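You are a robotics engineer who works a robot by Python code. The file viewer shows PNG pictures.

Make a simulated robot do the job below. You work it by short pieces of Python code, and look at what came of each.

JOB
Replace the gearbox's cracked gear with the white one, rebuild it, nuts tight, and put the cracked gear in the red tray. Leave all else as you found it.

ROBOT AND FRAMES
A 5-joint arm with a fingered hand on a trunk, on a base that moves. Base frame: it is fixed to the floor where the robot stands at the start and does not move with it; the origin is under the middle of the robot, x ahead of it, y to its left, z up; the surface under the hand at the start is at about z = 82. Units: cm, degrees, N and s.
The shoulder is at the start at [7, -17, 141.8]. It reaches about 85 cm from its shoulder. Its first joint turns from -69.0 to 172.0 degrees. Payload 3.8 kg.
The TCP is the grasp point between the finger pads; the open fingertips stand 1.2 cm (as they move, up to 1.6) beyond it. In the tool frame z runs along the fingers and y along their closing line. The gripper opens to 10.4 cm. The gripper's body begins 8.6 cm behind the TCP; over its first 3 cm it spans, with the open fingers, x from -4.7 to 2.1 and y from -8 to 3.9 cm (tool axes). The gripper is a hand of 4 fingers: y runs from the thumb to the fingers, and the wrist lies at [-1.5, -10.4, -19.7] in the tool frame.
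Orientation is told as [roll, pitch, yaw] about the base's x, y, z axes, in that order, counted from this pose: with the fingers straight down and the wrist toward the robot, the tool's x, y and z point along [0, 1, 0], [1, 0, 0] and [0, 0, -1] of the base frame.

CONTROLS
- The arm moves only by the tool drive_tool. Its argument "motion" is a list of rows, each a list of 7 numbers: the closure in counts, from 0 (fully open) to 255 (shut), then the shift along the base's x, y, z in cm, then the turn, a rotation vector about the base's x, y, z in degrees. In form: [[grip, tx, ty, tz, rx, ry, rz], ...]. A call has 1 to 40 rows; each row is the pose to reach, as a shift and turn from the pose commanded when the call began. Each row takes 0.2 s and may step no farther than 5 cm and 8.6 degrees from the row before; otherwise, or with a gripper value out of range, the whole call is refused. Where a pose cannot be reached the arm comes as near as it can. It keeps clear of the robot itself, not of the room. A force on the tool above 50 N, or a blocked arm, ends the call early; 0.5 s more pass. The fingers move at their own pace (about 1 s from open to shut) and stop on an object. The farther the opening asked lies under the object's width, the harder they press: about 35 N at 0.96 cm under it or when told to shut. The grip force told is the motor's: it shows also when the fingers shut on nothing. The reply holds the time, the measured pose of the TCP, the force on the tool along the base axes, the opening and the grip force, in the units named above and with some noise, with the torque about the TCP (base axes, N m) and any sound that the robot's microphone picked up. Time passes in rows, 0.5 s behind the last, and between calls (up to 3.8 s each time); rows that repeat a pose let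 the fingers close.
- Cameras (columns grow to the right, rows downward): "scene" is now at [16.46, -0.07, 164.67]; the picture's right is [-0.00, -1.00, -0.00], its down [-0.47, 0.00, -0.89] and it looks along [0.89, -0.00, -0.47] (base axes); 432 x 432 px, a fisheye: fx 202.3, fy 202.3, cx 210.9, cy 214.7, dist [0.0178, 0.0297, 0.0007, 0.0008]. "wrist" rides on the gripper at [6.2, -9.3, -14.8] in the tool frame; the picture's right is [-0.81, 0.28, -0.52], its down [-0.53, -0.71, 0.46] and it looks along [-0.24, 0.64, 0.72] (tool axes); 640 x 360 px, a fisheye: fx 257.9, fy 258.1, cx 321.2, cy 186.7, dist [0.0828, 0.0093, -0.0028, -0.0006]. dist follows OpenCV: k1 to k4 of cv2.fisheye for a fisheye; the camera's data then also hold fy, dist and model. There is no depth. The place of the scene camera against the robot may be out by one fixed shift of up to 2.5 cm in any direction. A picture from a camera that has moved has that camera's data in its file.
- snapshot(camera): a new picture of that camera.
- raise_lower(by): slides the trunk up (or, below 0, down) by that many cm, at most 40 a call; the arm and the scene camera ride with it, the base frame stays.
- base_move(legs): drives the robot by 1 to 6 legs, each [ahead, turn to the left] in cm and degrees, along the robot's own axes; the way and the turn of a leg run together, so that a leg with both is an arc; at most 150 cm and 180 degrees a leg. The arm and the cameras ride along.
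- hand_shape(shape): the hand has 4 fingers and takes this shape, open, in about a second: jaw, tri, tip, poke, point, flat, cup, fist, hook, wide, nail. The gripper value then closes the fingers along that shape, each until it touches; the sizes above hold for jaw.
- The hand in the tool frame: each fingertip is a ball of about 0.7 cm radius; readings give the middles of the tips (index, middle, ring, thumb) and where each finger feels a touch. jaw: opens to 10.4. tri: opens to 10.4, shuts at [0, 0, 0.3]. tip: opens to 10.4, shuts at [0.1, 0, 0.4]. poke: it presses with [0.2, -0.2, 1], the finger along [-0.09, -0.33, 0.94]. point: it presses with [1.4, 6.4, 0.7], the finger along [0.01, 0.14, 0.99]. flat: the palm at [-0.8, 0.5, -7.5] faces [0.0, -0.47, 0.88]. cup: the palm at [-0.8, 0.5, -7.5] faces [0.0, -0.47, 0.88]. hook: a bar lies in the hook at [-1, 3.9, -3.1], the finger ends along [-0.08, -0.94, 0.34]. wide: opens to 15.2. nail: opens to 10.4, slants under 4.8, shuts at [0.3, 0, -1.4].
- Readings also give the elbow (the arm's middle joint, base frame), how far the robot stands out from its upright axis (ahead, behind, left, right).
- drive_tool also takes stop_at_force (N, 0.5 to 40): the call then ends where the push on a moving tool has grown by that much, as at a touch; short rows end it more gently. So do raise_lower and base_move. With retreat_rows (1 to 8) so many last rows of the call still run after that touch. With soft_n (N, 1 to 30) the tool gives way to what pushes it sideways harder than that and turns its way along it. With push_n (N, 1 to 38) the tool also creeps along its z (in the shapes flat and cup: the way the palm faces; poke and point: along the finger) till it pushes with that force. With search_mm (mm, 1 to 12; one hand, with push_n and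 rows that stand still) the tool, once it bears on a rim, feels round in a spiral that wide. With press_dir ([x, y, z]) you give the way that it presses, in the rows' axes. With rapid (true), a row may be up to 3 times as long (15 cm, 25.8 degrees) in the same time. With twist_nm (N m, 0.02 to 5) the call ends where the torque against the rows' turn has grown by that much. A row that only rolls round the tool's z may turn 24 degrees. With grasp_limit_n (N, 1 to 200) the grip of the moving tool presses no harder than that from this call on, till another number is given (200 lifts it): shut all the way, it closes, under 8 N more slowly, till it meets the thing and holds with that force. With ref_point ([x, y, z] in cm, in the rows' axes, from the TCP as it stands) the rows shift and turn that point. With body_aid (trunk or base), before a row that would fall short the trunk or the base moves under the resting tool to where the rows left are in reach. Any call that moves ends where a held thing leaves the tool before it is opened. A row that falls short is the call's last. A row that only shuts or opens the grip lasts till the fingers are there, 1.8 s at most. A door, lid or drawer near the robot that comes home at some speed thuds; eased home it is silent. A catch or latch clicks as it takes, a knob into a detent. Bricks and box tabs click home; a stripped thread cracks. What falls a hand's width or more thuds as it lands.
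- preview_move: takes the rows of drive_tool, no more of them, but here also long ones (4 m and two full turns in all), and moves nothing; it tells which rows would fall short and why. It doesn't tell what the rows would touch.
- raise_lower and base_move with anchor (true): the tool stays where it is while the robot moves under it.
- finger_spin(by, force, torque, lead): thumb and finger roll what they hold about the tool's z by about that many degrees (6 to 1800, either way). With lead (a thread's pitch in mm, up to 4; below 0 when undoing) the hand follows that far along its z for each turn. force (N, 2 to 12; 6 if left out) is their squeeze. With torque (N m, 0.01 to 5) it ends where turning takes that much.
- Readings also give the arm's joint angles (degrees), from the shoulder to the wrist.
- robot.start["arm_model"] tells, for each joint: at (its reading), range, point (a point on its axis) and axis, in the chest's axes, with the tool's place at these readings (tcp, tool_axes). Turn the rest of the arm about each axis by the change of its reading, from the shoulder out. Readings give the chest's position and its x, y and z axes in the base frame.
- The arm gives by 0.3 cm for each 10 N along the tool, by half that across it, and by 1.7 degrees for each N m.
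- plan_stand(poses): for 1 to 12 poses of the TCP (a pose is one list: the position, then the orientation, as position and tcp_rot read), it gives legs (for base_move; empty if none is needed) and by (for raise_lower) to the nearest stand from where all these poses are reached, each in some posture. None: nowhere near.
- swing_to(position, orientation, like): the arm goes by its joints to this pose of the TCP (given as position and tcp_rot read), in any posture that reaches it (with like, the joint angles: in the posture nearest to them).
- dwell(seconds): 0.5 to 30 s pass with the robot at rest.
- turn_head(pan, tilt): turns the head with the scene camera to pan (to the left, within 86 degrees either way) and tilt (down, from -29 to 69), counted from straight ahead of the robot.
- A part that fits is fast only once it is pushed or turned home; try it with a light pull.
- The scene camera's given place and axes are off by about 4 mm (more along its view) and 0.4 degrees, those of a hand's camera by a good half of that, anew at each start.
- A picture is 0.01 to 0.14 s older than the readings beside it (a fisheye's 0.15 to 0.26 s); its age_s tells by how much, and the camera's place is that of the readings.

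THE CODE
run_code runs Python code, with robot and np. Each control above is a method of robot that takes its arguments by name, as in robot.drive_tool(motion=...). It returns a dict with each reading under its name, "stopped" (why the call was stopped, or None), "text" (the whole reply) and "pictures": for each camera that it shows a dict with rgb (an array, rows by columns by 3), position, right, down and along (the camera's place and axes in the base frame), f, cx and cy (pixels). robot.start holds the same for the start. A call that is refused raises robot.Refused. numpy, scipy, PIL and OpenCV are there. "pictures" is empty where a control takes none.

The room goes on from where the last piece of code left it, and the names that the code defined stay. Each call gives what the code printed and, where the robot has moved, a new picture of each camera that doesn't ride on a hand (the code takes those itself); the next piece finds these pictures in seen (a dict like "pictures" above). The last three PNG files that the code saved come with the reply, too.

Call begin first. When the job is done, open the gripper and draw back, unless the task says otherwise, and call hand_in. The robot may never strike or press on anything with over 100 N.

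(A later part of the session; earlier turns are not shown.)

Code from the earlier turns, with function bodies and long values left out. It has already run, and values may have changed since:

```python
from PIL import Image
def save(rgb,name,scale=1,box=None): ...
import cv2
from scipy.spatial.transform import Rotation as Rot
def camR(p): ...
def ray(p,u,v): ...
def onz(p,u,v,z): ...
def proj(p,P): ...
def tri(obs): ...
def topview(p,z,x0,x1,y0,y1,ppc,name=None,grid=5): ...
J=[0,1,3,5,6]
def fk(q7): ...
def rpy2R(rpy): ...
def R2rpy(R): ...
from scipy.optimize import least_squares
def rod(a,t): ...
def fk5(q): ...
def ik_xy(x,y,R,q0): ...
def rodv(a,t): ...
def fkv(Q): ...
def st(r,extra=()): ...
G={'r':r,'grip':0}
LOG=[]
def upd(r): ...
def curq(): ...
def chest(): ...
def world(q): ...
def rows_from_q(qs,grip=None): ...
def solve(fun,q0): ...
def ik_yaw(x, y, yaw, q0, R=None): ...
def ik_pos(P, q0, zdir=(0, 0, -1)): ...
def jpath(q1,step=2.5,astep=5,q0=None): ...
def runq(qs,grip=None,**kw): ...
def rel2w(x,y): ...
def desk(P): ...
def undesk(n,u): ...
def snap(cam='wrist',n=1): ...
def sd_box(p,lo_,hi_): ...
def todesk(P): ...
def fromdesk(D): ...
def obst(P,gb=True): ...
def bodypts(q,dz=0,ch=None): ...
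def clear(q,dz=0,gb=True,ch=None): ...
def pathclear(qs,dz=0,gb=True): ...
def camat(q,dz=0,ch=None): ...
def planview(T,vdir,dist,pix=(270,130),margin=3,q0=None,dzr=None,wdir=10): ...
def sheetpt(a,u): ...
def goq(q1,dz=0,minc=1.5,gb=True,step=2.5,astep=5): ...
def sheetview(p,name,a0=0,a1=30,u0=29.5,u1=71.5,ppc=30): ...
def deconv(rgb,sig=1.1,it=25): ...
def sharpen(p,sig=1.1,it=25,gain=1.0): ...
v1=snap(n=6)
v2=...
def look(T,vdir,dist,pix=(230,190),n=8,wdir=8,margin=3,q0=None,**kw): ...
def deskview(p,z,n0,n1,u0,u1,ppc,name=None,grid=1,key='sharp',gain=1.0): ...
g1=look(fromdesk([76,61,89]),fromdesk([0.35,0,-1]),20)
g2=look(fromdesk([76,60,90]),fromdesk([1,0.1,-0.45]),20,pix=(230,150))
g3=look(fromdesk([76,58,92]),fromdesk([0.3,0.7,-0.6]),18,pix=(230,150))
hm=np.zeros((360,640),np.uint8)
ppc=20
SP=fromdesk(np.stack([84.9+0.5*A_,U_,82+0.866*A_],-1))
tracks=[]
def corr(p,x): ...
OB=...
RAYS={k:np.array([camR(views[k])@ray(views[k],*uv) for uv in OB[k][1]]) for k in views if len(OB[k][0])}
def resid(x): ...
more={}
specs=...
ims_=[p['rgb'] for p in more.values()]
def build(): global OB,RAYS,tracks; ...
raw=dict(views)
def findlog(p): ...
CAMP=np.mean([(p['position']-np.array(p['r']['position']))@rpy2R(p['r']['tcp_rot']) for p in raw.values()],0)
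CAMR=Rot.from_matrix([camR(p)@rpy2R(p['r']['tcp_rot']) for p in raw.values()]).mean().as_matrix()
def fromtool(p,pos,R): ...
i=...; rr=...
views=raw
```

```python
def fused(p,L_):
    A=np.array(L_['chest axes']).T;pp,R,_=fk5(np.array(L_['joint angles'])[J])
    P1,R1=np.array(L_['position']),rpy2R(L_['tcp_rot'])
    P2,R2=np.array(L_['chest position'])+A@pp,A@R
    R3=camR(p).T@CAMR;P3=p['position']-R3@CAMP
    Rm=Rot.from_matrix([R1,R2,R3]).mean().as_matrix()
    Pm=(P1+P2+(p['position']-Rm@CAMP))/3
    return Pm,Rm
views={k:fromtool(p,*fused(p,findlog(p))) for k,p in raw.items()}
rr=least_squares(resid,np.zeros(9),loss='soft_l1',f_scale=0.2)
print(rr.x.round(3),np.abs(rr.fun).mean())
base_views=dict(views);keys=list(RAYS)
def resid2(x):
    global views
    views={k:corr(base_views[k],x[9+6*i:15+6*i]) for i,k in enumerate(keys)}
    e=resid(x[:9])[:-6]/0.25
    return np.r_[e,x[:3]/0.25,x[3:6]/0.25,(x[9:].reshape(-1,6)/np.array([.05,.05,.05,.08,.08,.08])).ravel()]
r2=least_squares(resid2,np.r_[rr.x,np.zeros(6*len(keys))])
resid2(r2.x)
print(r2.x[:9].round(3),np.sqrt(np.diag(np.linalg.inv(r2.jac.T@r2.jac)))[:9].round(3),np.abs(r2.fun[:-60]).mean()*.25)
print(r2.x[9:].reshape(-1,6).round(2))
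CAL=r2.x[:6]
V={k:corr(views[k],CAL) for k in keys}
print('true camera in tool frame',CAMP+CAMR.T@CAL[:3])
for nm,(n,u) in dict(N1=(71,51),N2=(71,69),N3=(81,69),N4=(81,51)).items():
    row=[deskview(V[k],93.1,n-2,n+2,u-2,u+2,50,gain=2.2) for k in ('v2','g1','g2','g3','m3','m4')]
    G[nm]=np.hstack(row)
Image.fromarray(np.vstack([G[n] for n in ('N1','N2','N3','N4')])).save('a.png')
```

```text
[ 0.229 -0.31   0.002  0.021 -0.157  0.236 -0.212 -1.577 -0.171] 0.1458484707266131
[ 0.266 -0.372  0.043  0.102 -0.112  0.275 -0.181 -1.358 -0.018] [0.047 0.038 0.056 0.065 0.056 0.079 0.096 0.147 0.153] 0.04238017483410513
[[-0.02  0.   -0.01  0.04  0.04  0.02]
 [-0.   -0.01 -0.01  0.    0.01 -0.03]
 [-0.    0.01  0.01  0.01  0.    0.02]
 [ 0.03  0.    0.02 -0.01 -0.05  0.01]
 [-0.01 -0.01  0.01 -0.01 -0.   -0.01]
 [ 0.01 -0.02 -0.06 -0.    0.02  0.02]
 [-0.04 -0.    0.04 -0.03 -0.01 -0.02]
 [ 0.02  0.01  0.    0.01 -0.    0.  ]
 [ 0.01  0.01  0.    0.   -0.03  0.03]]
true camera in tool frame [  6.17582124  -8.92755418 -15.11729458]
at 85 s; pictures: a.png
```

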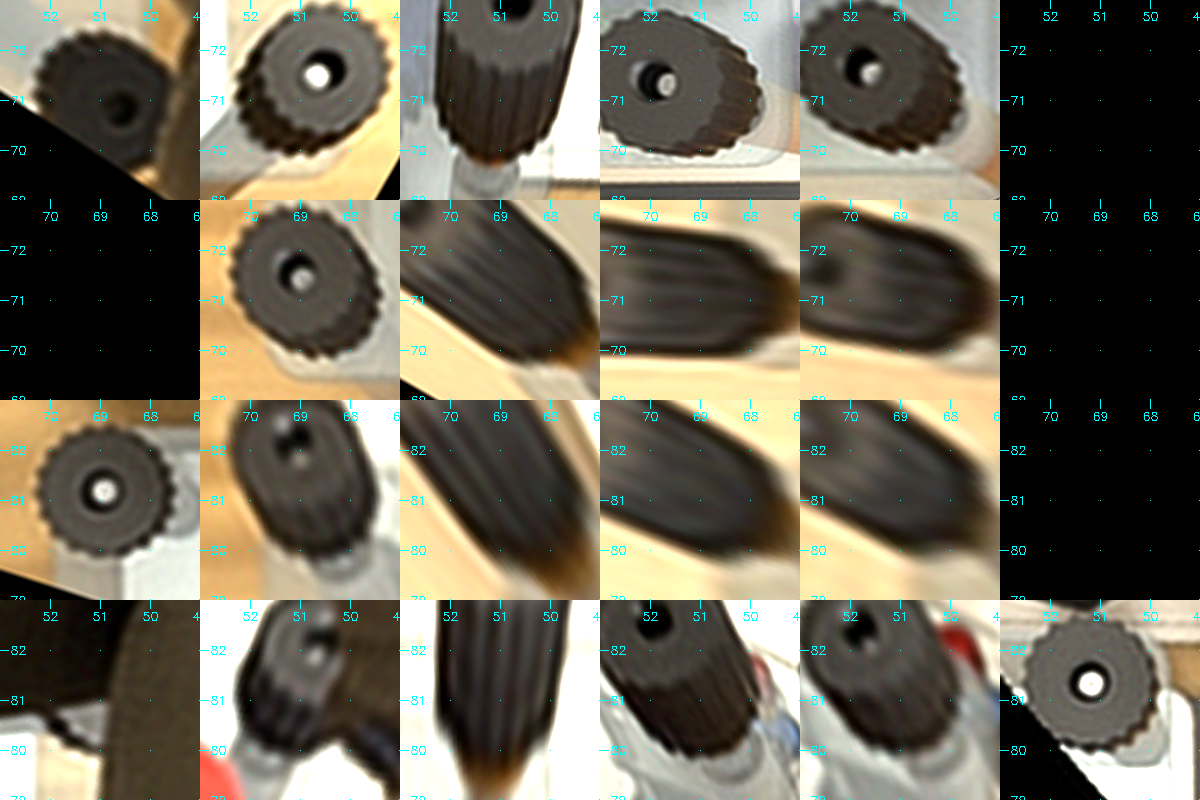

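```python
def trid(obs):
    X,e=tri([(p,*proj(p,fromdesk([n,u,z]))) for p,n,u,z in obs]);return todesk(X).round(2),e
print('N1',trid([(V['g1'],71.5,50.65,93.1),(V['g3'],71.33,51.68,93.1),(V['m3'],71.52,51.57,93.1)]))
print('N4',trid([(V['m4'],81.33,51.18,93.1),(V['g1'],81.95,50.67,93.1)]))
print('N3',trid([(V['v2'],81.17,68.92,93.1),(V['g1'],81.85,69.0,93.1)]))
def pview(p,T,half,size=400,shapes=(),gain=1.5,key='sharp',up=None):
    # upright perspective crop about desk point T, half-width in cm; shapes: circles (n,u,z,r) or polylines
    Tw=fromdesk(T);o=np.array(p['position']);d=Tw-o;L=np.linalg.norm(d);d/=L
    upv=np.array([0,0,1.]) if abs(d[2])<0.97 else fromdesk([1,0,0])
    rt=np.cross(d,upv);rt/=np.linalg.norm(rt);dn=np.cross(d,rt)
    g=(np.arange(size)-size/2)/(size/2)*half
    P=Tw+g[None,:,None]*rt+g[:,None,None]*dn
    uv=proj(p,P).astype(np.float32)
    im=cv2.remap(p.get(key,p['rgb']),uv[...,0],uv[...,1],cv2.INTER_CUBIC)
    im=np.ascontiguousarray((255*np.clip(im/255.*gain,0,1)**0.8).astype(np.uint8))
    t=np.linspace(0,2*np.pi,49)
    for sh in shapes:
        sh=np.array(sh,float)
        pts=np.c_[sh[0]+sh[3]*np.cos(t),sh[1]+sh[3]*np.sin(t),np.full_like(t,sh[2])] if sh.ndim==1 else np.vstack([np.linspace(sh[i],sh[i+1],25) for i in range(len(sh)-1)])
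        Q=fromdesk(pts)-o;Q=Q/(Q@d)[:,None]*L
        xy=np.c_[Q@rt,Q@dn]/half*size/2+size/2
        for a in xy: cv2.circle(im,(int(round(a[0])),int(round(a[1]))),1,(0,255,255),-1) if size>700 else cv2.line(im,(int(round(a[0])),int(round(a[1]))),(int(round(a[0]))+1,int(round(a[1]))),(0,255,255),1)
    return im
def montage(rows,name): Image.fromarray(np.vstack([np.hstack(r_) for r_ in rows])).save(name)
c1=(71.2,51.1);sh1=[(*c1,93.8,1.3),(*c1,92.7,1.3),(*c1,93.8,0.35),(*c1,92.2,0.6)]
ck=(76.8,54.7);shk=[(*ck,94.6,1.4),(*ck,93.2,1.4),(*ck,92.2,1.1)]
montage([[pview(V[k],(*c1,93),2.5,shapes=sh1) for k in ('g1','g2','g3')],[pview(V[k],(*ck,93.3),2.5,shapes=shk) for k in ('g1','g2','g3')],[pview(V[k],(*ck,93.3),2.5,shapes=shk) for k in ('v2','m3')]+[pview(V['g2'],(71.1,68.9,93),2.5,shapes=[(71.1,68.9,93.8,1.3),(71.1,68.9,92.7,1.3)])]],'a.png')
```

```text
N1 (array([71.15, 51.04, 93.8 ]), [array([ 0.2, -0. ]), array([-0.8,  0.4]), array([ 0.6, -0.1])])
N4 (array([81.18, 51.05, 93.78]), [array([-0. , -0.1]), array([-0.,  0.])])
N3 (array([81.13, 68.71, 93.74]), [array([ 0.3, -0.2]), array([-0. , -0.3])])
at 85 s; pictures: a.png
```

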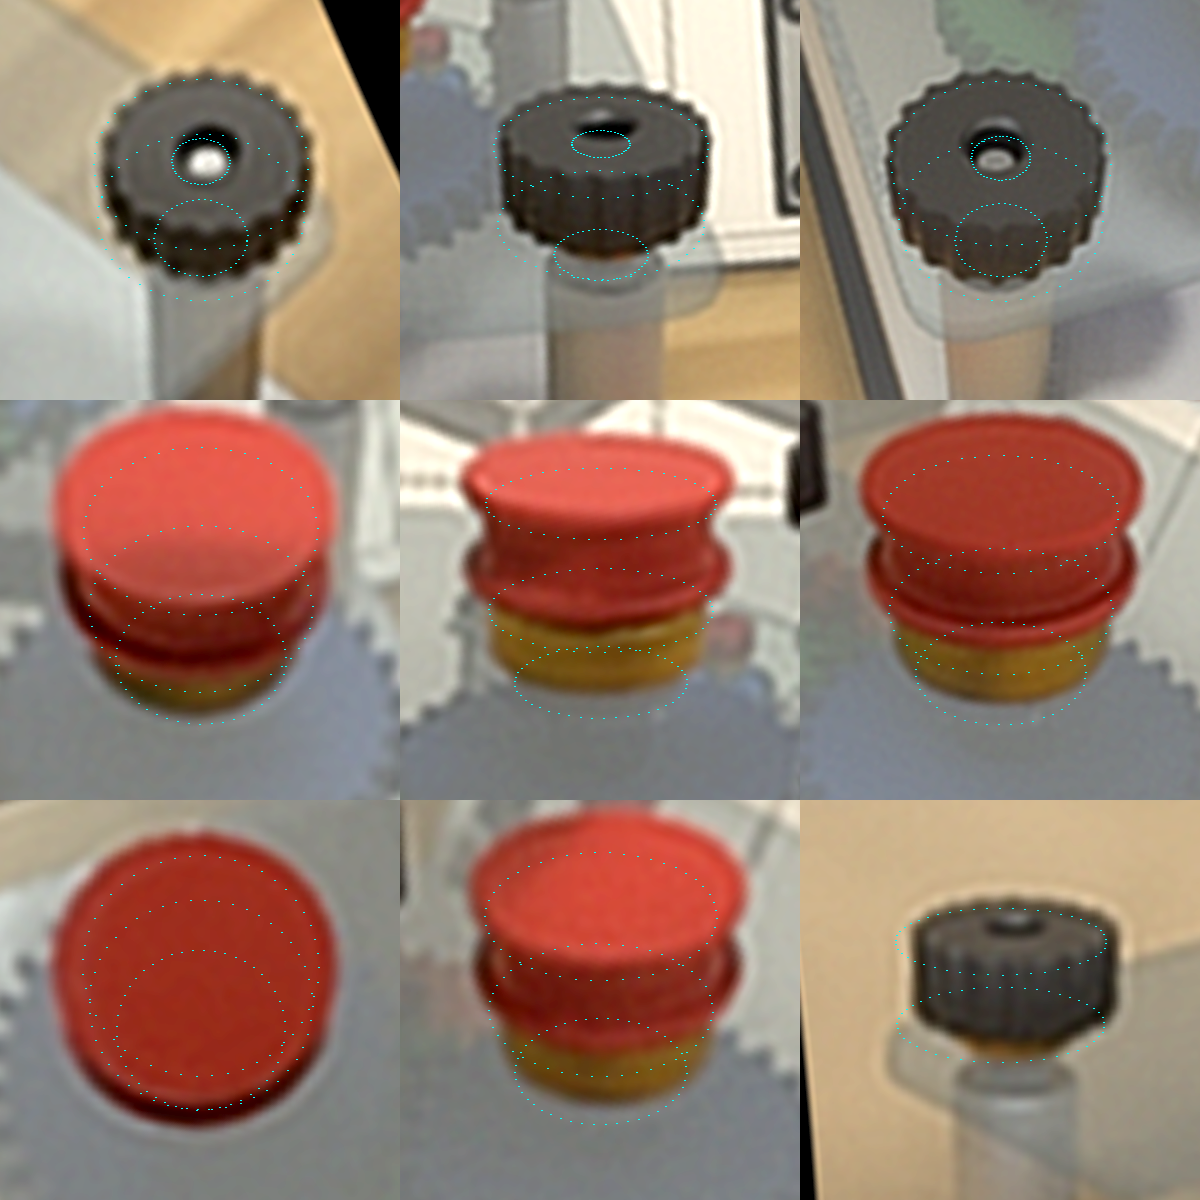

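```python
def rectb(n,u,z,hn,hu): return [(n-hn,u-hu,z),(n+hn,u-hu,z),(n+hn,u+hu,z),(n-hn,u+hu,z),(n-hn,u-hu,z)]
c1=(71.15,51.04);sh1=[(*c1,93.95,1.3),(*c1,92.95,1.3),(*c1,92.55,0.6),(*c1,92.2,0.7)]
ck=(76.8,54.75);shk=[(*ck,94.95,1.63),(*ck,93.55,1.63),(*ck,92.6,1.35)]
hb=[rectb(76.15,60.6,92.6,0.6,2.0),rectb(76.15,60.6,94.1,0.6,2.0)]
cov=[rectb(76.15,59.88,92.6,6.2,10.05),rectb(76.15,59.88,86.4,6.4,10.25)]+[(n,u,86.4,0.7) for n in (71.15,81.15) for u in (51.04,68.71)]
montage([[pview(V[k],(*ck,93.6),2.5,shapes=shk) for k in ('g1','g2','g3')],[pview(V[k],(76.15,60.6,93.3),3,shapes=hb) for k in ('g1','g2','g3')],[pview(V['v2'],(*ck,93.6),2.5,shapes=shk),pview(V['g2'],(*c1,93),2.5,shapes=sh1),pview(V['m3'],(76.15,60.6,93.3),3,shapes=hb)]],'a.png')
montage([[pview(V[k],(75,59,89),12,size=700,shapes=cov) for k in ('g1','g3')]],'b.png')
```

```text
at 85 s; pictures: a.png, b.png
```

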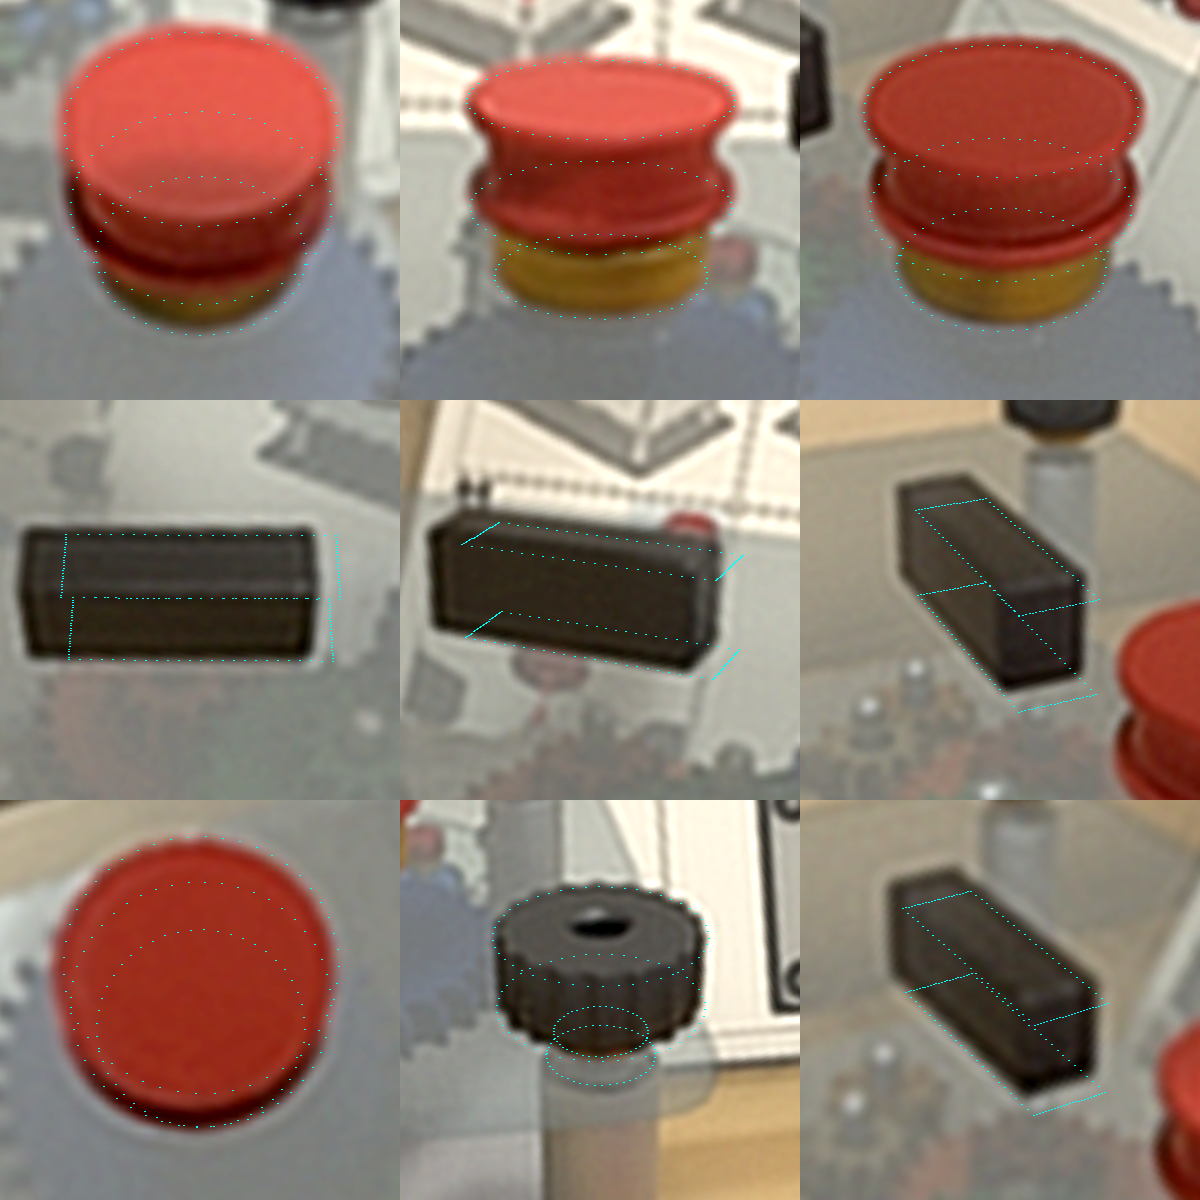

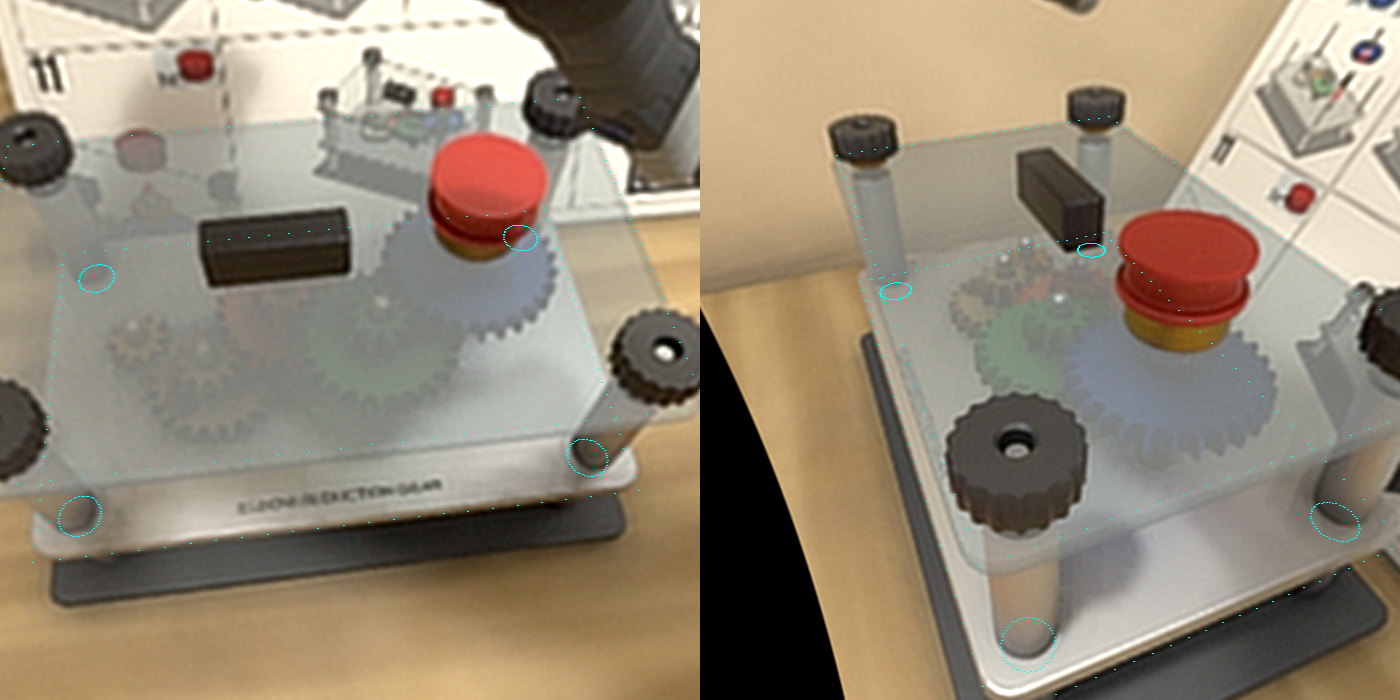

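```python
CAMP_T=CAMP+CAMR.T@CAL[:3];CAMR_T=Rot.from_rotvec(np.radians(CAL[3:6])).as_matrix()@CAMR
def pose():
    "fused tool pose at rest"
    p=robot.snapshot(camera='wrist')['pictures']['wrist']
    return fused(p,G['r'])
def shot(n=6,settle=0.8):
    if settle: upd(robot.dwell(seconds=settle))
    p=snap(n=n);P,R=fused(p,G['r'])
    p=corr(fromtool(p,P,R),CAL);p['P']=P;p['R']=R;p['tips']=G['r']['fingertips']
    return sharpen(p)
def ik_rel(x,y,z,q0=np.array([20,0,90,-75,0.])):
    def f(q):
        p,Rq,_=fk5(q);return np.r_[p-[x,y,z],30*(Rq[:,2]-[0,0,-1])]
    return solve(f,q0)
for x,y,z in [(45,-15.5,-27),(45,-15.5,-49),(50,-15.5,-27),(63,-15.5,-27),(63,-15.5,-45),(72,-15.5,-30),(72,-15.5,-39),(63,-15,-27),(63,-15,-45)]:
    q,e=ik_rel(x,y,z);print((x,y,z),q.round(1),round(e,3),R2rpy(fk5(q)[1]).round(2))
qh,e=ik_rel(52,-15.5,-35)
print(pathclear(jpath(qh)),G['r']['chest position'])
```

```text
(45, -15.5, -27) [ 1.550e+01  1.000e-01  1.375e+02 -1.150e+02  2.000e-01] 0.781 [ 0.02 -0.98 -0.21]
(45, -15.5, -49) [-5.900e+00  1.000e-01  1.115e+02 -6.860e+01  2.000e-01] 0.0 [-0.   -0.   -0.13]
(50, -15.5, -27) [ 2.240e+01  1.000e-01  1.272e+02 -1.127e+02  2.000e-01] 0.0 [ 0.   -0.   -0.21]
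(63, -15.5, -27) [ 37.9   0.1  96.4 -97.3   0.1] 0.0 [ 0.   -0.   -0.16]
(63, -15.5, -45) [ 25.6   0.1  78.5 -67.1   0.1] 0.0 [ 0.   -0.   -0.13]
(72, -15.5, -30) [ 49.4   0.1  66.2 -78.5   0.1] 0.0 [ 0.   -0.   -0.13]
(72, -15.5, -39) [ 45.2   0.1  55.9 -64.1   0.1] 0.0 [-0.   -0.   -0.12]
(63, -15, -27) [ 37.9  -0.5  96.3 -97.3  -0.6] 0.0 [ 0.   -0.    0.77]
(63, -15, -45) [ 25.6  -0.4  78.5 -67.1  -0.6] 0.0 [ 0.   -0.    0.66]
{'desk': (11.0, 1), 'wallL': (0.3, 4), 'wallB': (26.1, 0), 'shelf': (17.3, 9), 'gb': (-1.1, 1), 'tray': (9.3, 5), 'sheet': (15.5, 1)} [26.08, 34.03, 148.24]
at 85 s; pictures: none, as the robot has not moved
```

```python
YP=-15.6
def chest_turned(a):
    c,A=chest();x,y,h=G['r']['robot x, y, heading'];Rz=Rot.from_euler('z',a,degrees=True).as_matrix();b=np.array([x,y,0])
    return b+Rz@(c-b),Rz@A
def turn(a,minc=2,gb=True):
    out={}
    for t in np.linspace(0,a,max(2,int(abs(a)/2)+1)):
        for k,v in clear(curq(),0,gb,chest_turned(t)).items():
            if k not in out or v[0]<out[k][0]: out[k]=v
    if min(v[0] for v in out.values())<minc: print('TURN NOT CLEAR',out);return None
    upd(robot.base_move(legs=[[0,float(a)]]));return upd(robot.dwell(seconds=0.8))
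def need_turn(T,yp=None):
    yp=YP if yp is None else yp
    c,A=chest();d=A.T@(np.array([T[0],T[1],c[2]])-c)
    return np.degrees(np.arctan2(d[1],d[0])-np.arcsin(yp/np.hypot(d[0],d[1])))
PUL=fromdesk([76.8,54.77,94.2])
a=need_turn(PUL);print(a)
r=turn(a);st(r);print(need_turn(PUL))
qh,e=ik_rel(52,-15.6,-33)
print(pathclear(jpath(qh)))
r=goq(qh,-12);st(r)
r=upd(robot.turn_head(pan=-10,tilt=45))
```

```text
-26.294952138336665
time_s=87.4 | position=[63.25, -9.5, 100.03] | tcp_rot=[14.5, 76.0, -149.1] | force=[0.3, 0.2, -0.7] | ft_torque=[0.0, 0.0, -0.01] | grip_width=10.38 | gripper_force=0.0 | joint angles=[-52.3, 65.7, 0.0, 95.2, 0.0, -1.0, -124.4] | robot x, y, heading=[26.1, 34.19, 7.0] | chest position=[26.06, 34.15, 148.28] | stopped=None
0.11532464390500176
{'desk': (11.2, 2), 'wallL': (25.1, 4), 'wallB': (26.7, 2), 'shelf': (9.2, 6), 'gb': (11.2, 1), 'tray': (15.0, 4), 'sheet': (17.8, 2)}
time_s=99.3 | position=[79.62, 24.72, 103.37] | tcp_rot=[0.0, 0.2, 6.5] | force=[0.3, -0.4, -0.6] | ft_torque=[0.03, 0.01, -0.01] | grip_width=10.38 | gripper_force=0.1 | joint angles=[17.0, 0.2, 0.0, 119.0, 0.0, -99.1, 0.3] | robot x, y, heading=[26.11, 34.19, 7.0] | chest position=[26.05, 34.16, 136.43] | stopped=None
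at 100 s; pictures: scene
```

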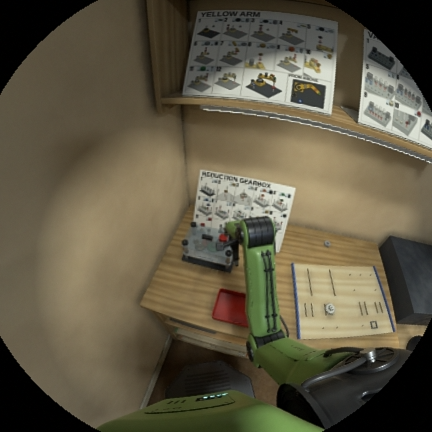

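```python
def grip(g,n=1,**kw):
    G['grip']=g
    return upd(robot.drive_tool(motion=[[g,0,0,0,0,0,0]]*n,**kw))
tiles=[];TAB={}
for shp in ('tri','nail','tip'):
    r=upd(robot.hand_shape(shape=shp));G['grip']=0;row=[];TAB[shp]=[]
    for g in (0,100,140,170,200,230,255):
        r=grip(g);r=upd(robot.dwell(seconds=0.5));print(shp,g,r['grip_width'],r['gripper_force'],r['fingertips'])
        TAB[shp].append((g,r['grip_width'],r['fingertips']))
        if g in (140,200,255):
            p=shot(3,0);im=cv2.resize(p['sharp'][130:360,200:430],(460,460),interpolation=cv2.INTER_CUBIC)
            im=np.ascontiguousarray((255*(im/255.)**0.6).astype(np.uint8))
            for t_ in r['fingertips']:
                X=p['P']+p['R']@np.array(t_);uv=(proj(p,X)-[200,130])*2+0.5;rad=0.7/np.linalg.norm(X-p['position'])*258*2
                cv2.circle(im,(int(round(uv[0])),int(round(uv[1]))),int(round(rad)),(0,255,255),1)
            row.append(im)
    tiles.append(row);grip(0)
montage(tiles,'a.png')
print(r['text'])
```

```text
tri 0 10.2 0.1 [[0.88, 5.77, 0.24], [-0.89, 5.97, 0.41], [-2.46, -0.76, -5.51], [0.08, -6.06, 0.26]]
tri 100 6.34 0.1 [[0.89, 3.93, 0.43], [-0.91, 3.94, 0.47], [-2.49, -0.64, -5.54], [0.0, -3.98, 0.23]]
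tri 140 4.49 0.0 [[0.87, 2.99, 0.41], [-0.9, 3.03, 0.34], [-2.49, -0.64, -5.54], [0.05, -3.08, 0.3]]
tri 170 3.4 0.0 [[0.9, 2.47, 0.43], [-0.86, 2.41, 0.39], [-2.52, -0.69, -5.54], [0.02, -2.49, 0.23]]
tri 200 2.14 0.0 [[0.93, 1.89, 0.36], [-0.74, 1.82, 0.43], [-2.52, -0.69, -5.54], [0.02, -1.88, 0.39]]
tri 230 0.85 0.0 [[0.95, 1.11, 0.49], [-0.84, 1.17, 0.48], [-2.56, -0.67, -5.62], [0.0, -1.3, 0.3]]
tri 255 0.0 35.2 [[0.88, 0.35, 0.37], [-0.86, 0.09, 0.21], [-2.54, -0.64, -6.09], [-0.01, 0.16, 0.12]]
nail 0 9.77 0.1 [[0.14, 5.78, 0.12], [-0.89, -0.43, -4.69], [-2.5, -0.76, -5.55], [-0.01, -5.92, 0.26]]
nail 100 6.29 0.1 [[-0.02, 3.91, -0.38], [-0.91, -0.42, -4.71], [-2.5, -0.74, -5.47], [-0.02, -3.97, -0.24]]
nail 140 4.5 0.1 [[0.08, 3.08, -1.37], [-0.91, -0.42, -4.71], [-2.51, -0.64, -5.62], [0.1, -3.08, -1.43]]
nail 170 3.46 0.0 [[0.22, 2.45, -1.43], [-0.91, -0.42, -4.71], [-2.49, -0.69, -5.44], [0.12, -2.47, -1.46]]
nail 200 2.28 0.0 [[0.34, 1.86, -1.3], [-0.91, -0.42, -4.71], [-2.49, -0.69, -5.44], [0.2, -1.94, -1.45]]
nail 230 1.0 0.0 [[0.4, 1.21, -1.39], [-0.91, -0.42, -4.71], [-2.49, -0.69, -5.44], [0.33, -1.33, -1.53]]
nail 255 0.01 34.9 [[0.4, 0.37, -1.46], [-0.76, -0.37, -5.27], [-2.51, -0.62, -6.18], [0.22, -0.57, -1.48]]
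tip 0 9.25 0.0 [[-0.03, 5.47, 0.33], [-0.9, -0.34, -4.69], [-2.46, -0.64, -5.46], [0.02, -5.9, 0.12]]
tip 100 6.33 0.1 [[0.02, 3.77, 0.41], [-0.9, -0.34, -4.69], [-2.46, -0.64, -5.46], [0.11, -3.96, 0.33]]
tip 140 4.34 0.0 [[0.04, 2.95, 0.49], [-0.9, -0.34, -4.69], [-2.46, -0.64, -5.46], [0.05, -3.07, 0.34]]
tip 170 3.58 0.1 [[-0.04, 2.4, 0.37], [-0.9, -0.34, -4.69], [-2.46, -0.64, -5.46], [0.03, -2.63, 0.29]]
tip 200 2.17 0.2 [[0.04, 1.82, 0.43], [-0.92, -0.43, -4.72], [-2.6, -0.69, -5.59], [-0.02, -1.93, 0.26]]
tip 230 1.04 0.1 [[0.05, 1.18, 0.46], [-0.85, -0.31, -4.73], [-2.4, -0.67, -5.6], [-0.05, -1.28, 0.3]]
tip 255 0.0 35.2 [[0.63, -1.67, -0.77], [-0.9, -0.15, -5.35], [-2.5, -0.71, -6.14], [-0.58, 1.16, -0.5]]
time_s: 144.9
position: [79.7, 24.7, 103.11]
tcp_rot: [0.0, 0.2, 6.5]
force: [0.2, 0.9, 0.1]
mean force: [0.37, 0.35, -0.1]
ft_torque: [-0.02, 0.01, -0.01]
grip_width: 0.0
gripper_force: 35.2
shape: tip
fingertips: [[0.63, -1.67, -0.77], [-0.9, -0.15, -5.35], [-2.5, -0.71, -6.14], [-0.58, 1.16, -0.5]]
joint angles: [16.9, 0.2, 0.0, 118.9, 0.0, -99.0, 0.3]
elbow: [47.53, 19.41, 105.01]
trunk travel left (down, up): [-81.5, 12.5]
robot x, y, heading: [26.11, 34.19, 7.0]
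stands out: [56.2, 27.2, 30.9, 30.9]
chest position: [26.08, 34.15, 136.43]
chest axes: [[0.993, 0.1178, 0.0], [-0.1178, 0.993, 0.0001], [0.0, -0.0001, 1.0]]
head pan, tilt: [-10.0, 45.0]
at 150 s; pictures: scene, a.png
```

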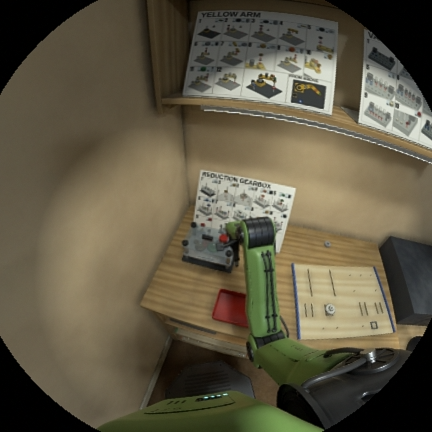

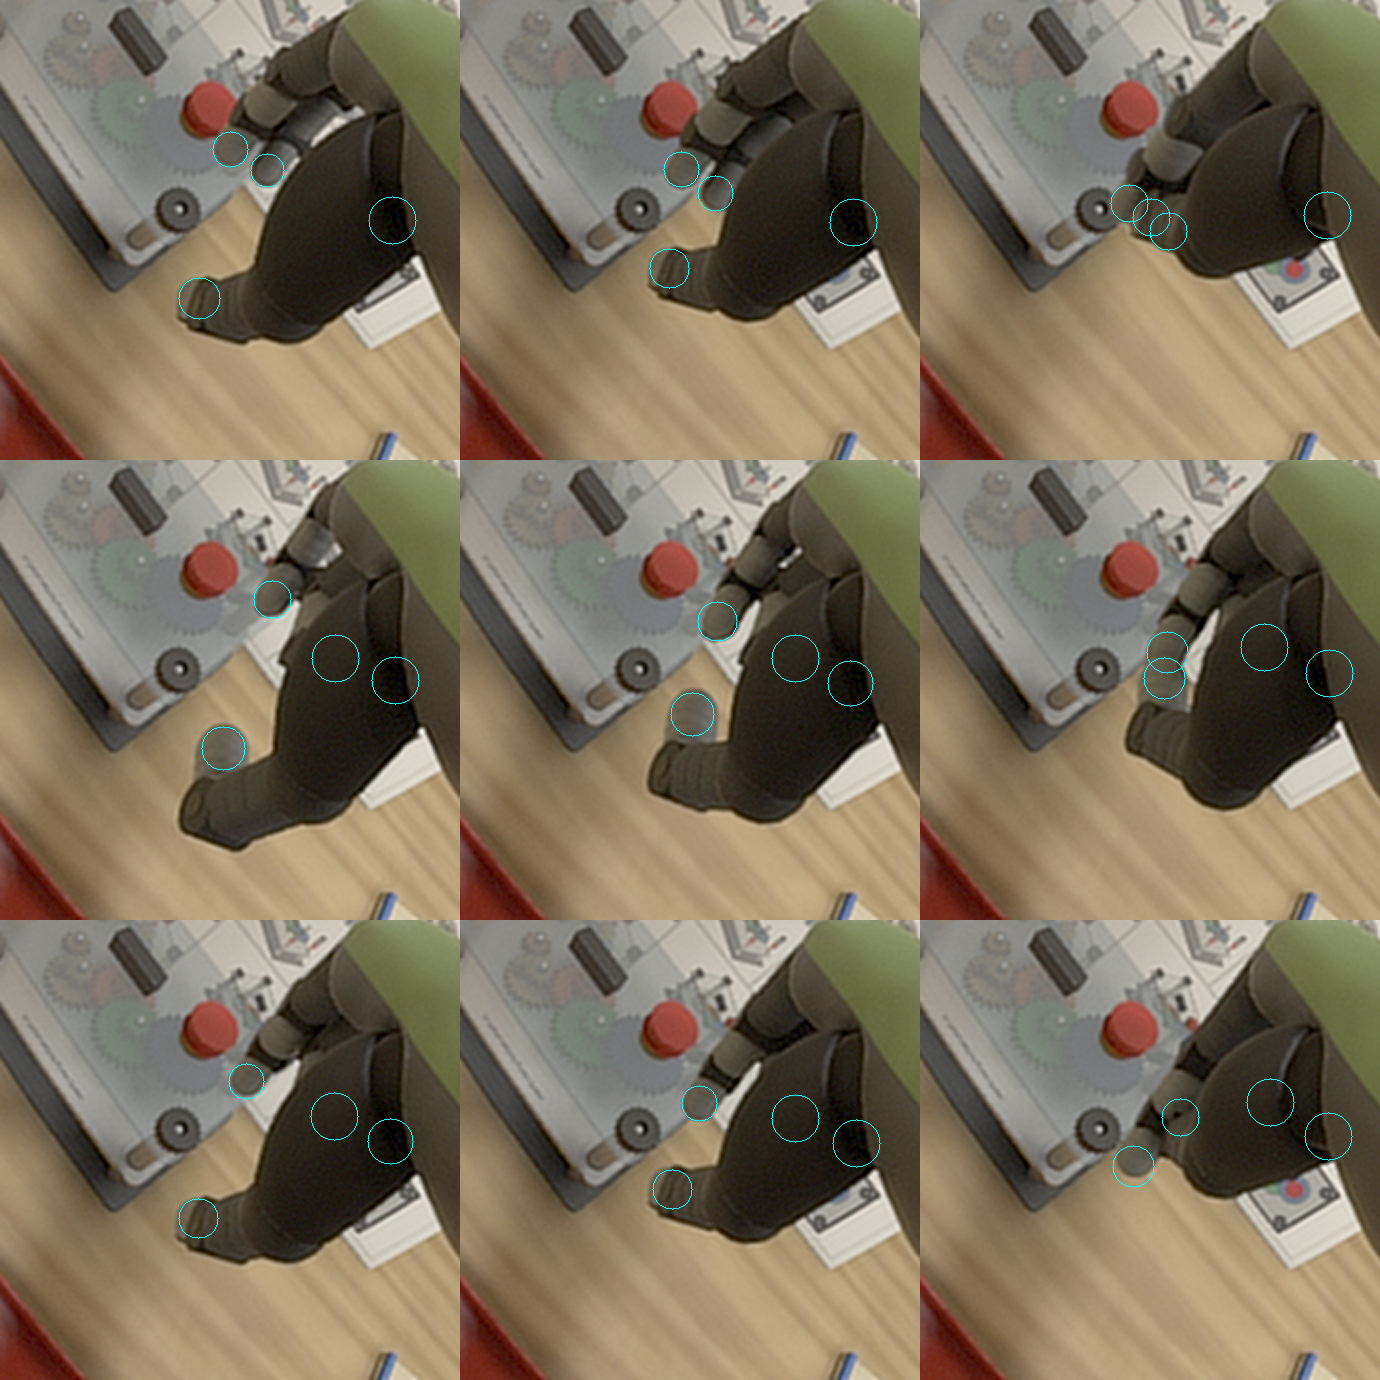

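```python
def ease(n):
    t=np.arange(1,n+1)/n;return t*t*(3-2*t) if n>3 else t
def mvq(P,step=2.0,zdir=(0,0,-1),lin=False,P0R0=None):
    P0,Rf=pose() if P0R0 is None else P0R0
    q=curq();Pm,Rm,_=world(q);d=np.array(P,float)-P0
    zt=Rm[:,2]+np.array(zdir,float)-Rf[:,2];zt/=np.linalg.norm(zt)
    n=max(1,int(np.ceil(np.linalg.norm(d)/step*(1 if lin else 1.4))));qs=[]
    for t in (np.arange(1,n+1)/n if lin else ease(n)):
        z=Rm[:,2]+(zt-Rm[:,2])*t;q,e=ik_pos(Pm+d*t,q,z/np.linalg.norm(z))
        if e>0.05: raise RuntimeError('unreachable %s e=%.2f q=%s'%(Pm+d*t,e,q))
        qs.append(q)
    return qs
def mv(P,step=2.0,fine=0,zdir=(0,0,-1),**kw):
    r=runq(mvq(P,step,zdir),**kw)
    for i in range(fine):
        if r['stopped']: break
        r=upd(robot.dwell(seconds=0.6));PR=pose()
        if np.linalg.norm(PR[0]-P)<0.035: break
        r=runq(mvq(P,step,zdir,P0R0=PR),**kw)
    return r
def md(n,u,z,**kw): return mv(fromdesk([n,u,z]),**kw)
def up(dz,step=0.5,**kw):
    PR=pose();return runq(mvq(PR[0]+[0,0,dz],step,PR[1][:,2],lin=True,P0R0=PR),**kw)
def info(tag=''):
    r=G['r'];P,R=pose()
    ex={k:v for k,v in r.items() if k not in KN}
    print(tag,'t',r['time_s'],'desk',todesk(P).round(2),'rpy',R2rpy(R).round(1),'F',r.get('mean force',r['force']),'T',r['ft_torque'],'w',r['grip_width'],'gf',r['gripper_force'],ex)
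KN={'stopped','text','time_s','position','tcp_rot','force','mean force','ft_torque','grip_width','gripper_force','shape','fingertips','joint angles','elbow','trunk travel left (down, up)','robot x, y, heading','stands out','chest position','chest axes','head pan, tilt','pictures'}
def g_for(w): return int(round(np.clip(255-w/0.0405,0,255)))
def shape(sn,w=None):
    upd(robot.hand_shape(shape=sn));G['grip']=0
    if w is not None: grip(g_for(w))
def handview(p,half=5,size=600,shapes=(),zt=0.4,**kw):
    return pview(p,todesk(p['P']+p['R']@[0,0,zt]),half,size,shapes,**kw)
shape('tri',4.6)
md(76.8,54.77,99,fine=2);info()
p=shot();montage([[pview(p,(76.8,54.77,96),6,800,shapes=[(76.8,54.77,94.95,1.63),(81.18,51.05,93.95,1.3),(71.15,51.04,93.95,1.3)])]],'a.png')
print(G['r']['fingertips'],G['r']['joint angles'])
```

```text
t 157.5 desk [76.73 54.74 98.89] rpy [-0.2 -0.   7. ] F [0.0, 0.2, 0.4] T [-0.02, -0.01, -0.02] w 4.7 gf 0.1 {"joints allow a turn about the tool's z of": [0.0, 0.0]}
[[0.83, 2.98, 0.4], [-0.89, 2.98, 0.31], [-2.5, -0.72, -5.5], [-0.03, -3.13, 0.25]] [29.2, 0.0, 0.0, 88.4, 0.0, -80.5, -0.2]
at 158 s; pictures: scene, a.png
```

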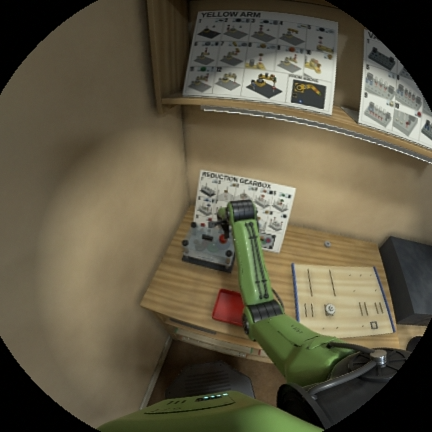

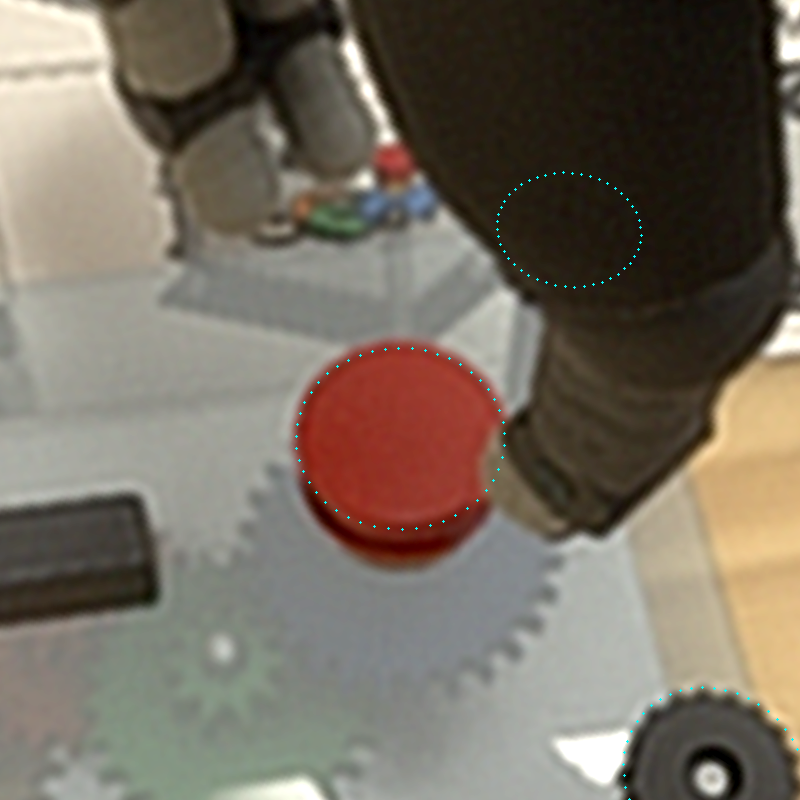

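```python
md(76.8,54.77,94.6,step=0.6,stop_at_force=4,fine=1);info('down')
r=grip(g_for(1.5),2,grasp_limit_n=12);upd(robot.dwell(seconds=0.6));info('grip');print(G['r']['fingertips'])
p=shot();montage([[handview(p,4,800,shapes=[(76.8,54.77,94.95,1.63)])]],'a.png')
```

```text
down t 162.1 desk [76.84 54.73 94.67] rpy [ 0.1 -0.   6.6] F [-0.4, -0.2, -0.2] T [-0.01, 0.02, 0.0] w 4.7 gf 0.0 {"joints allow a turn about the tool's z of": [0.0, 0.0]}
grip t 164.2 desk [76.83 54.75 94.67] rpy [0.1 0.1 6.6] F [2.5, -0.18, 0.51] T [0.03, -0.07, -0.03] w 2.48 gf 11.2 {'touch': [[0.69, 1.6, 0.51], [-0.77, 1.62, 0.55], None, [0.07, -1.59, 0.1]]}
[[0.9, 1.89, 0.44], [-0.94, 1.89, 0.35], [-2.51, -0.51, -6.55], [-0.11, -2.08, 0.24]]
at 165 s; pictures: scene, a.png
```

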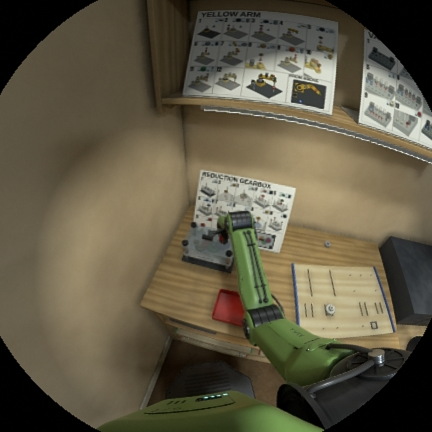

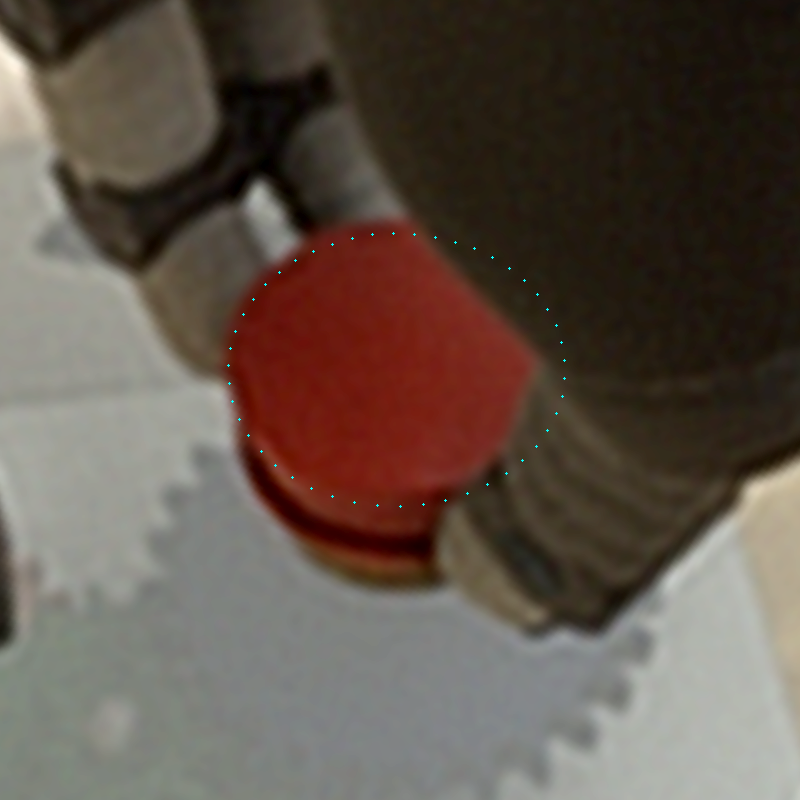

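```python
def rel(dx=0,dy=0,dz=0,n=1,hold=0,**kw):
    "small shift in heading axes (dx ahead, dy left), on the arm's manifold"
    q=curq();Pm,Rm,_=world(q);A=chest()[1];d=A@np.array([dx,dy,0.]);d[2]=dz;qs=[]
    for t in np.arange(1,n+1)/n:
        q,e=ik_pos(Pm+d*t,q,Rm[:,2]);qs.append(q)
    return runq(qs+[qs[-1]]*hold,**kw)
rel(dx=0.08,hold=3);info()
for i in range(5):
    r=rel(dz=0.15,n=1,hold=3,stop_at_force=8);info();
    if r['stopped'] or r['force'][2]<-8: break
p=shot();montage([[handview(p,4,800,shapes=[(76.8,54.77,94.95,1.63)])]],'a.png')
```

```text
t 165.9 desk [76.85 54.77 94.63] rpy [0.1 0.2 6.6] F [1.42, -0.11, 0.59] T [-0.01, -0.08, 0.02] w 2.56 gf 11.7 {'touch': [[0.78, 1.57, 0.39], [-0.8, 1.52, 0.53], None, [0.01, -1.54, 0.12]], "joints allow a turn about the tool's z of": [0.0, 0.0]}
 t 167.1 desk [76.94 54.73 94.71] rpy [0.1 0.3 6.5] F [0.88, -0.02, -1.17] T [-0.01, -0.02, -0.03] w 2.55 gf 12.2 {'touch': [[0.77, 1.5, 0.4], [-0.78, 1.59, 0.43], None, [-0.01, -1.66, 0.05]], "joints allow a turn about the tool's z of": [0.0, 0.0]}
 t 168.0 desk [76.83 54.77 94.79] rpy [0.1 0.3 6.5] F [0.43, 0.16, -1.5] T [0.05, -0.04, 0.0] w 2.55 gf 11.3 {'touch': [[0.77, 1.46, 0.36], [-0.78, 1.63, 0.41], None, [-0.05, -1.78, 0.08]], "joints allow a turn about the tool's z of": [0.0, 0.0]}
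 t 169.0 desk [76.86 54.74 94.96] rpy [0.1 0.2 6.5] F [1.22, 0.3, -0.9] T [0.01, -0.07, 0.0] w 2.55 gf 11.8 {'touch': [[0.86, 1.49, 0.44], [-0.84, 1.64, 0.48], None, [0.04, -1.6, 0.09]], "joints allow a turn about the tool's z of": [0.0, 0.0]}
 t 170.6 desk [76.89 54.83 95.16] rpy [0.1 0.3 6.6] F [1.02, -0.15, -1.34] T [-0.05, -0.06, 0.01] w 2.4 gf 12.1 {'touch': [[0.71, 1.57, 0.25], [-0.8, 1.59, 0.45], None, [0.08, -1.55, 0.12]], "joints allow a turn about the tool's z of": [0.0, 0.0]}
 t 171.6 desk [76.91 54.8  95.32] rpy [0.1 0.2 6.6] F [2.05, 0.26, -1.5] T [0.01, -0.1, -0.03] w 2.4 gf 11.6 {'touch': [[0.72, 1.66, 0.34], [-0.84, 1.6, 0.5], None, [0.03, -1.61, 0.08]], "joints allow a turn about the tool's z of": [0.0, 0.0]}
at 172 s; pictures: scene, a.png
```

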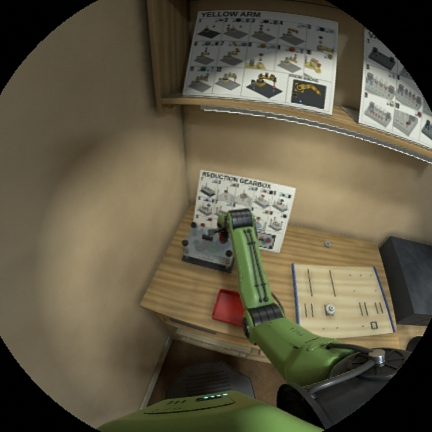

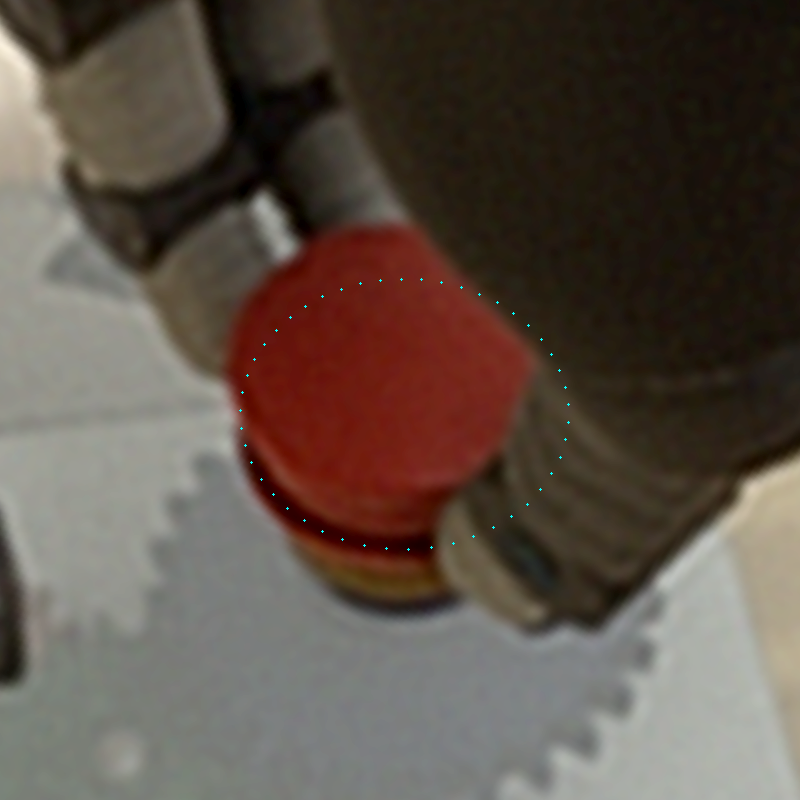

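```python
pa=p
for i in range(2):
    rel(dx=0.08,hold=3);upd(robot.dwell(seconds=1.5));info()
p=shot();montage([[handview(pa,5,700,gain=2),handview(p,5,700,gain=2)]],'a.png')
```

```text
t 174.8 desk [76.96 54.77 95.35] rpy [0.  0.3 6.5] F [0.98, 0.09, -1.38] T [0.0, -0.08, 0.01] w 2.4 gf 12.3 {'touch': [[0.69, 1.58, 0.43], [-0.71, 1.63, 0.33], None, [0.08, -1.63, 0.09]]}
 t 177.2 desk [76.99 54.86 95.4 ] rpy [0.1 0.3 6.6] F [0.41, -0.27, -0.87] T [-0.02, 0.0, -0.02] w 2.4 gf 12.1 {'touch': [[0.65, 1.6, 0.3], [-0.84, 1.6, 0.39], None, [0.03, -1.56, 0.11]]}
at 178 s; pictures: scene, a.png
```

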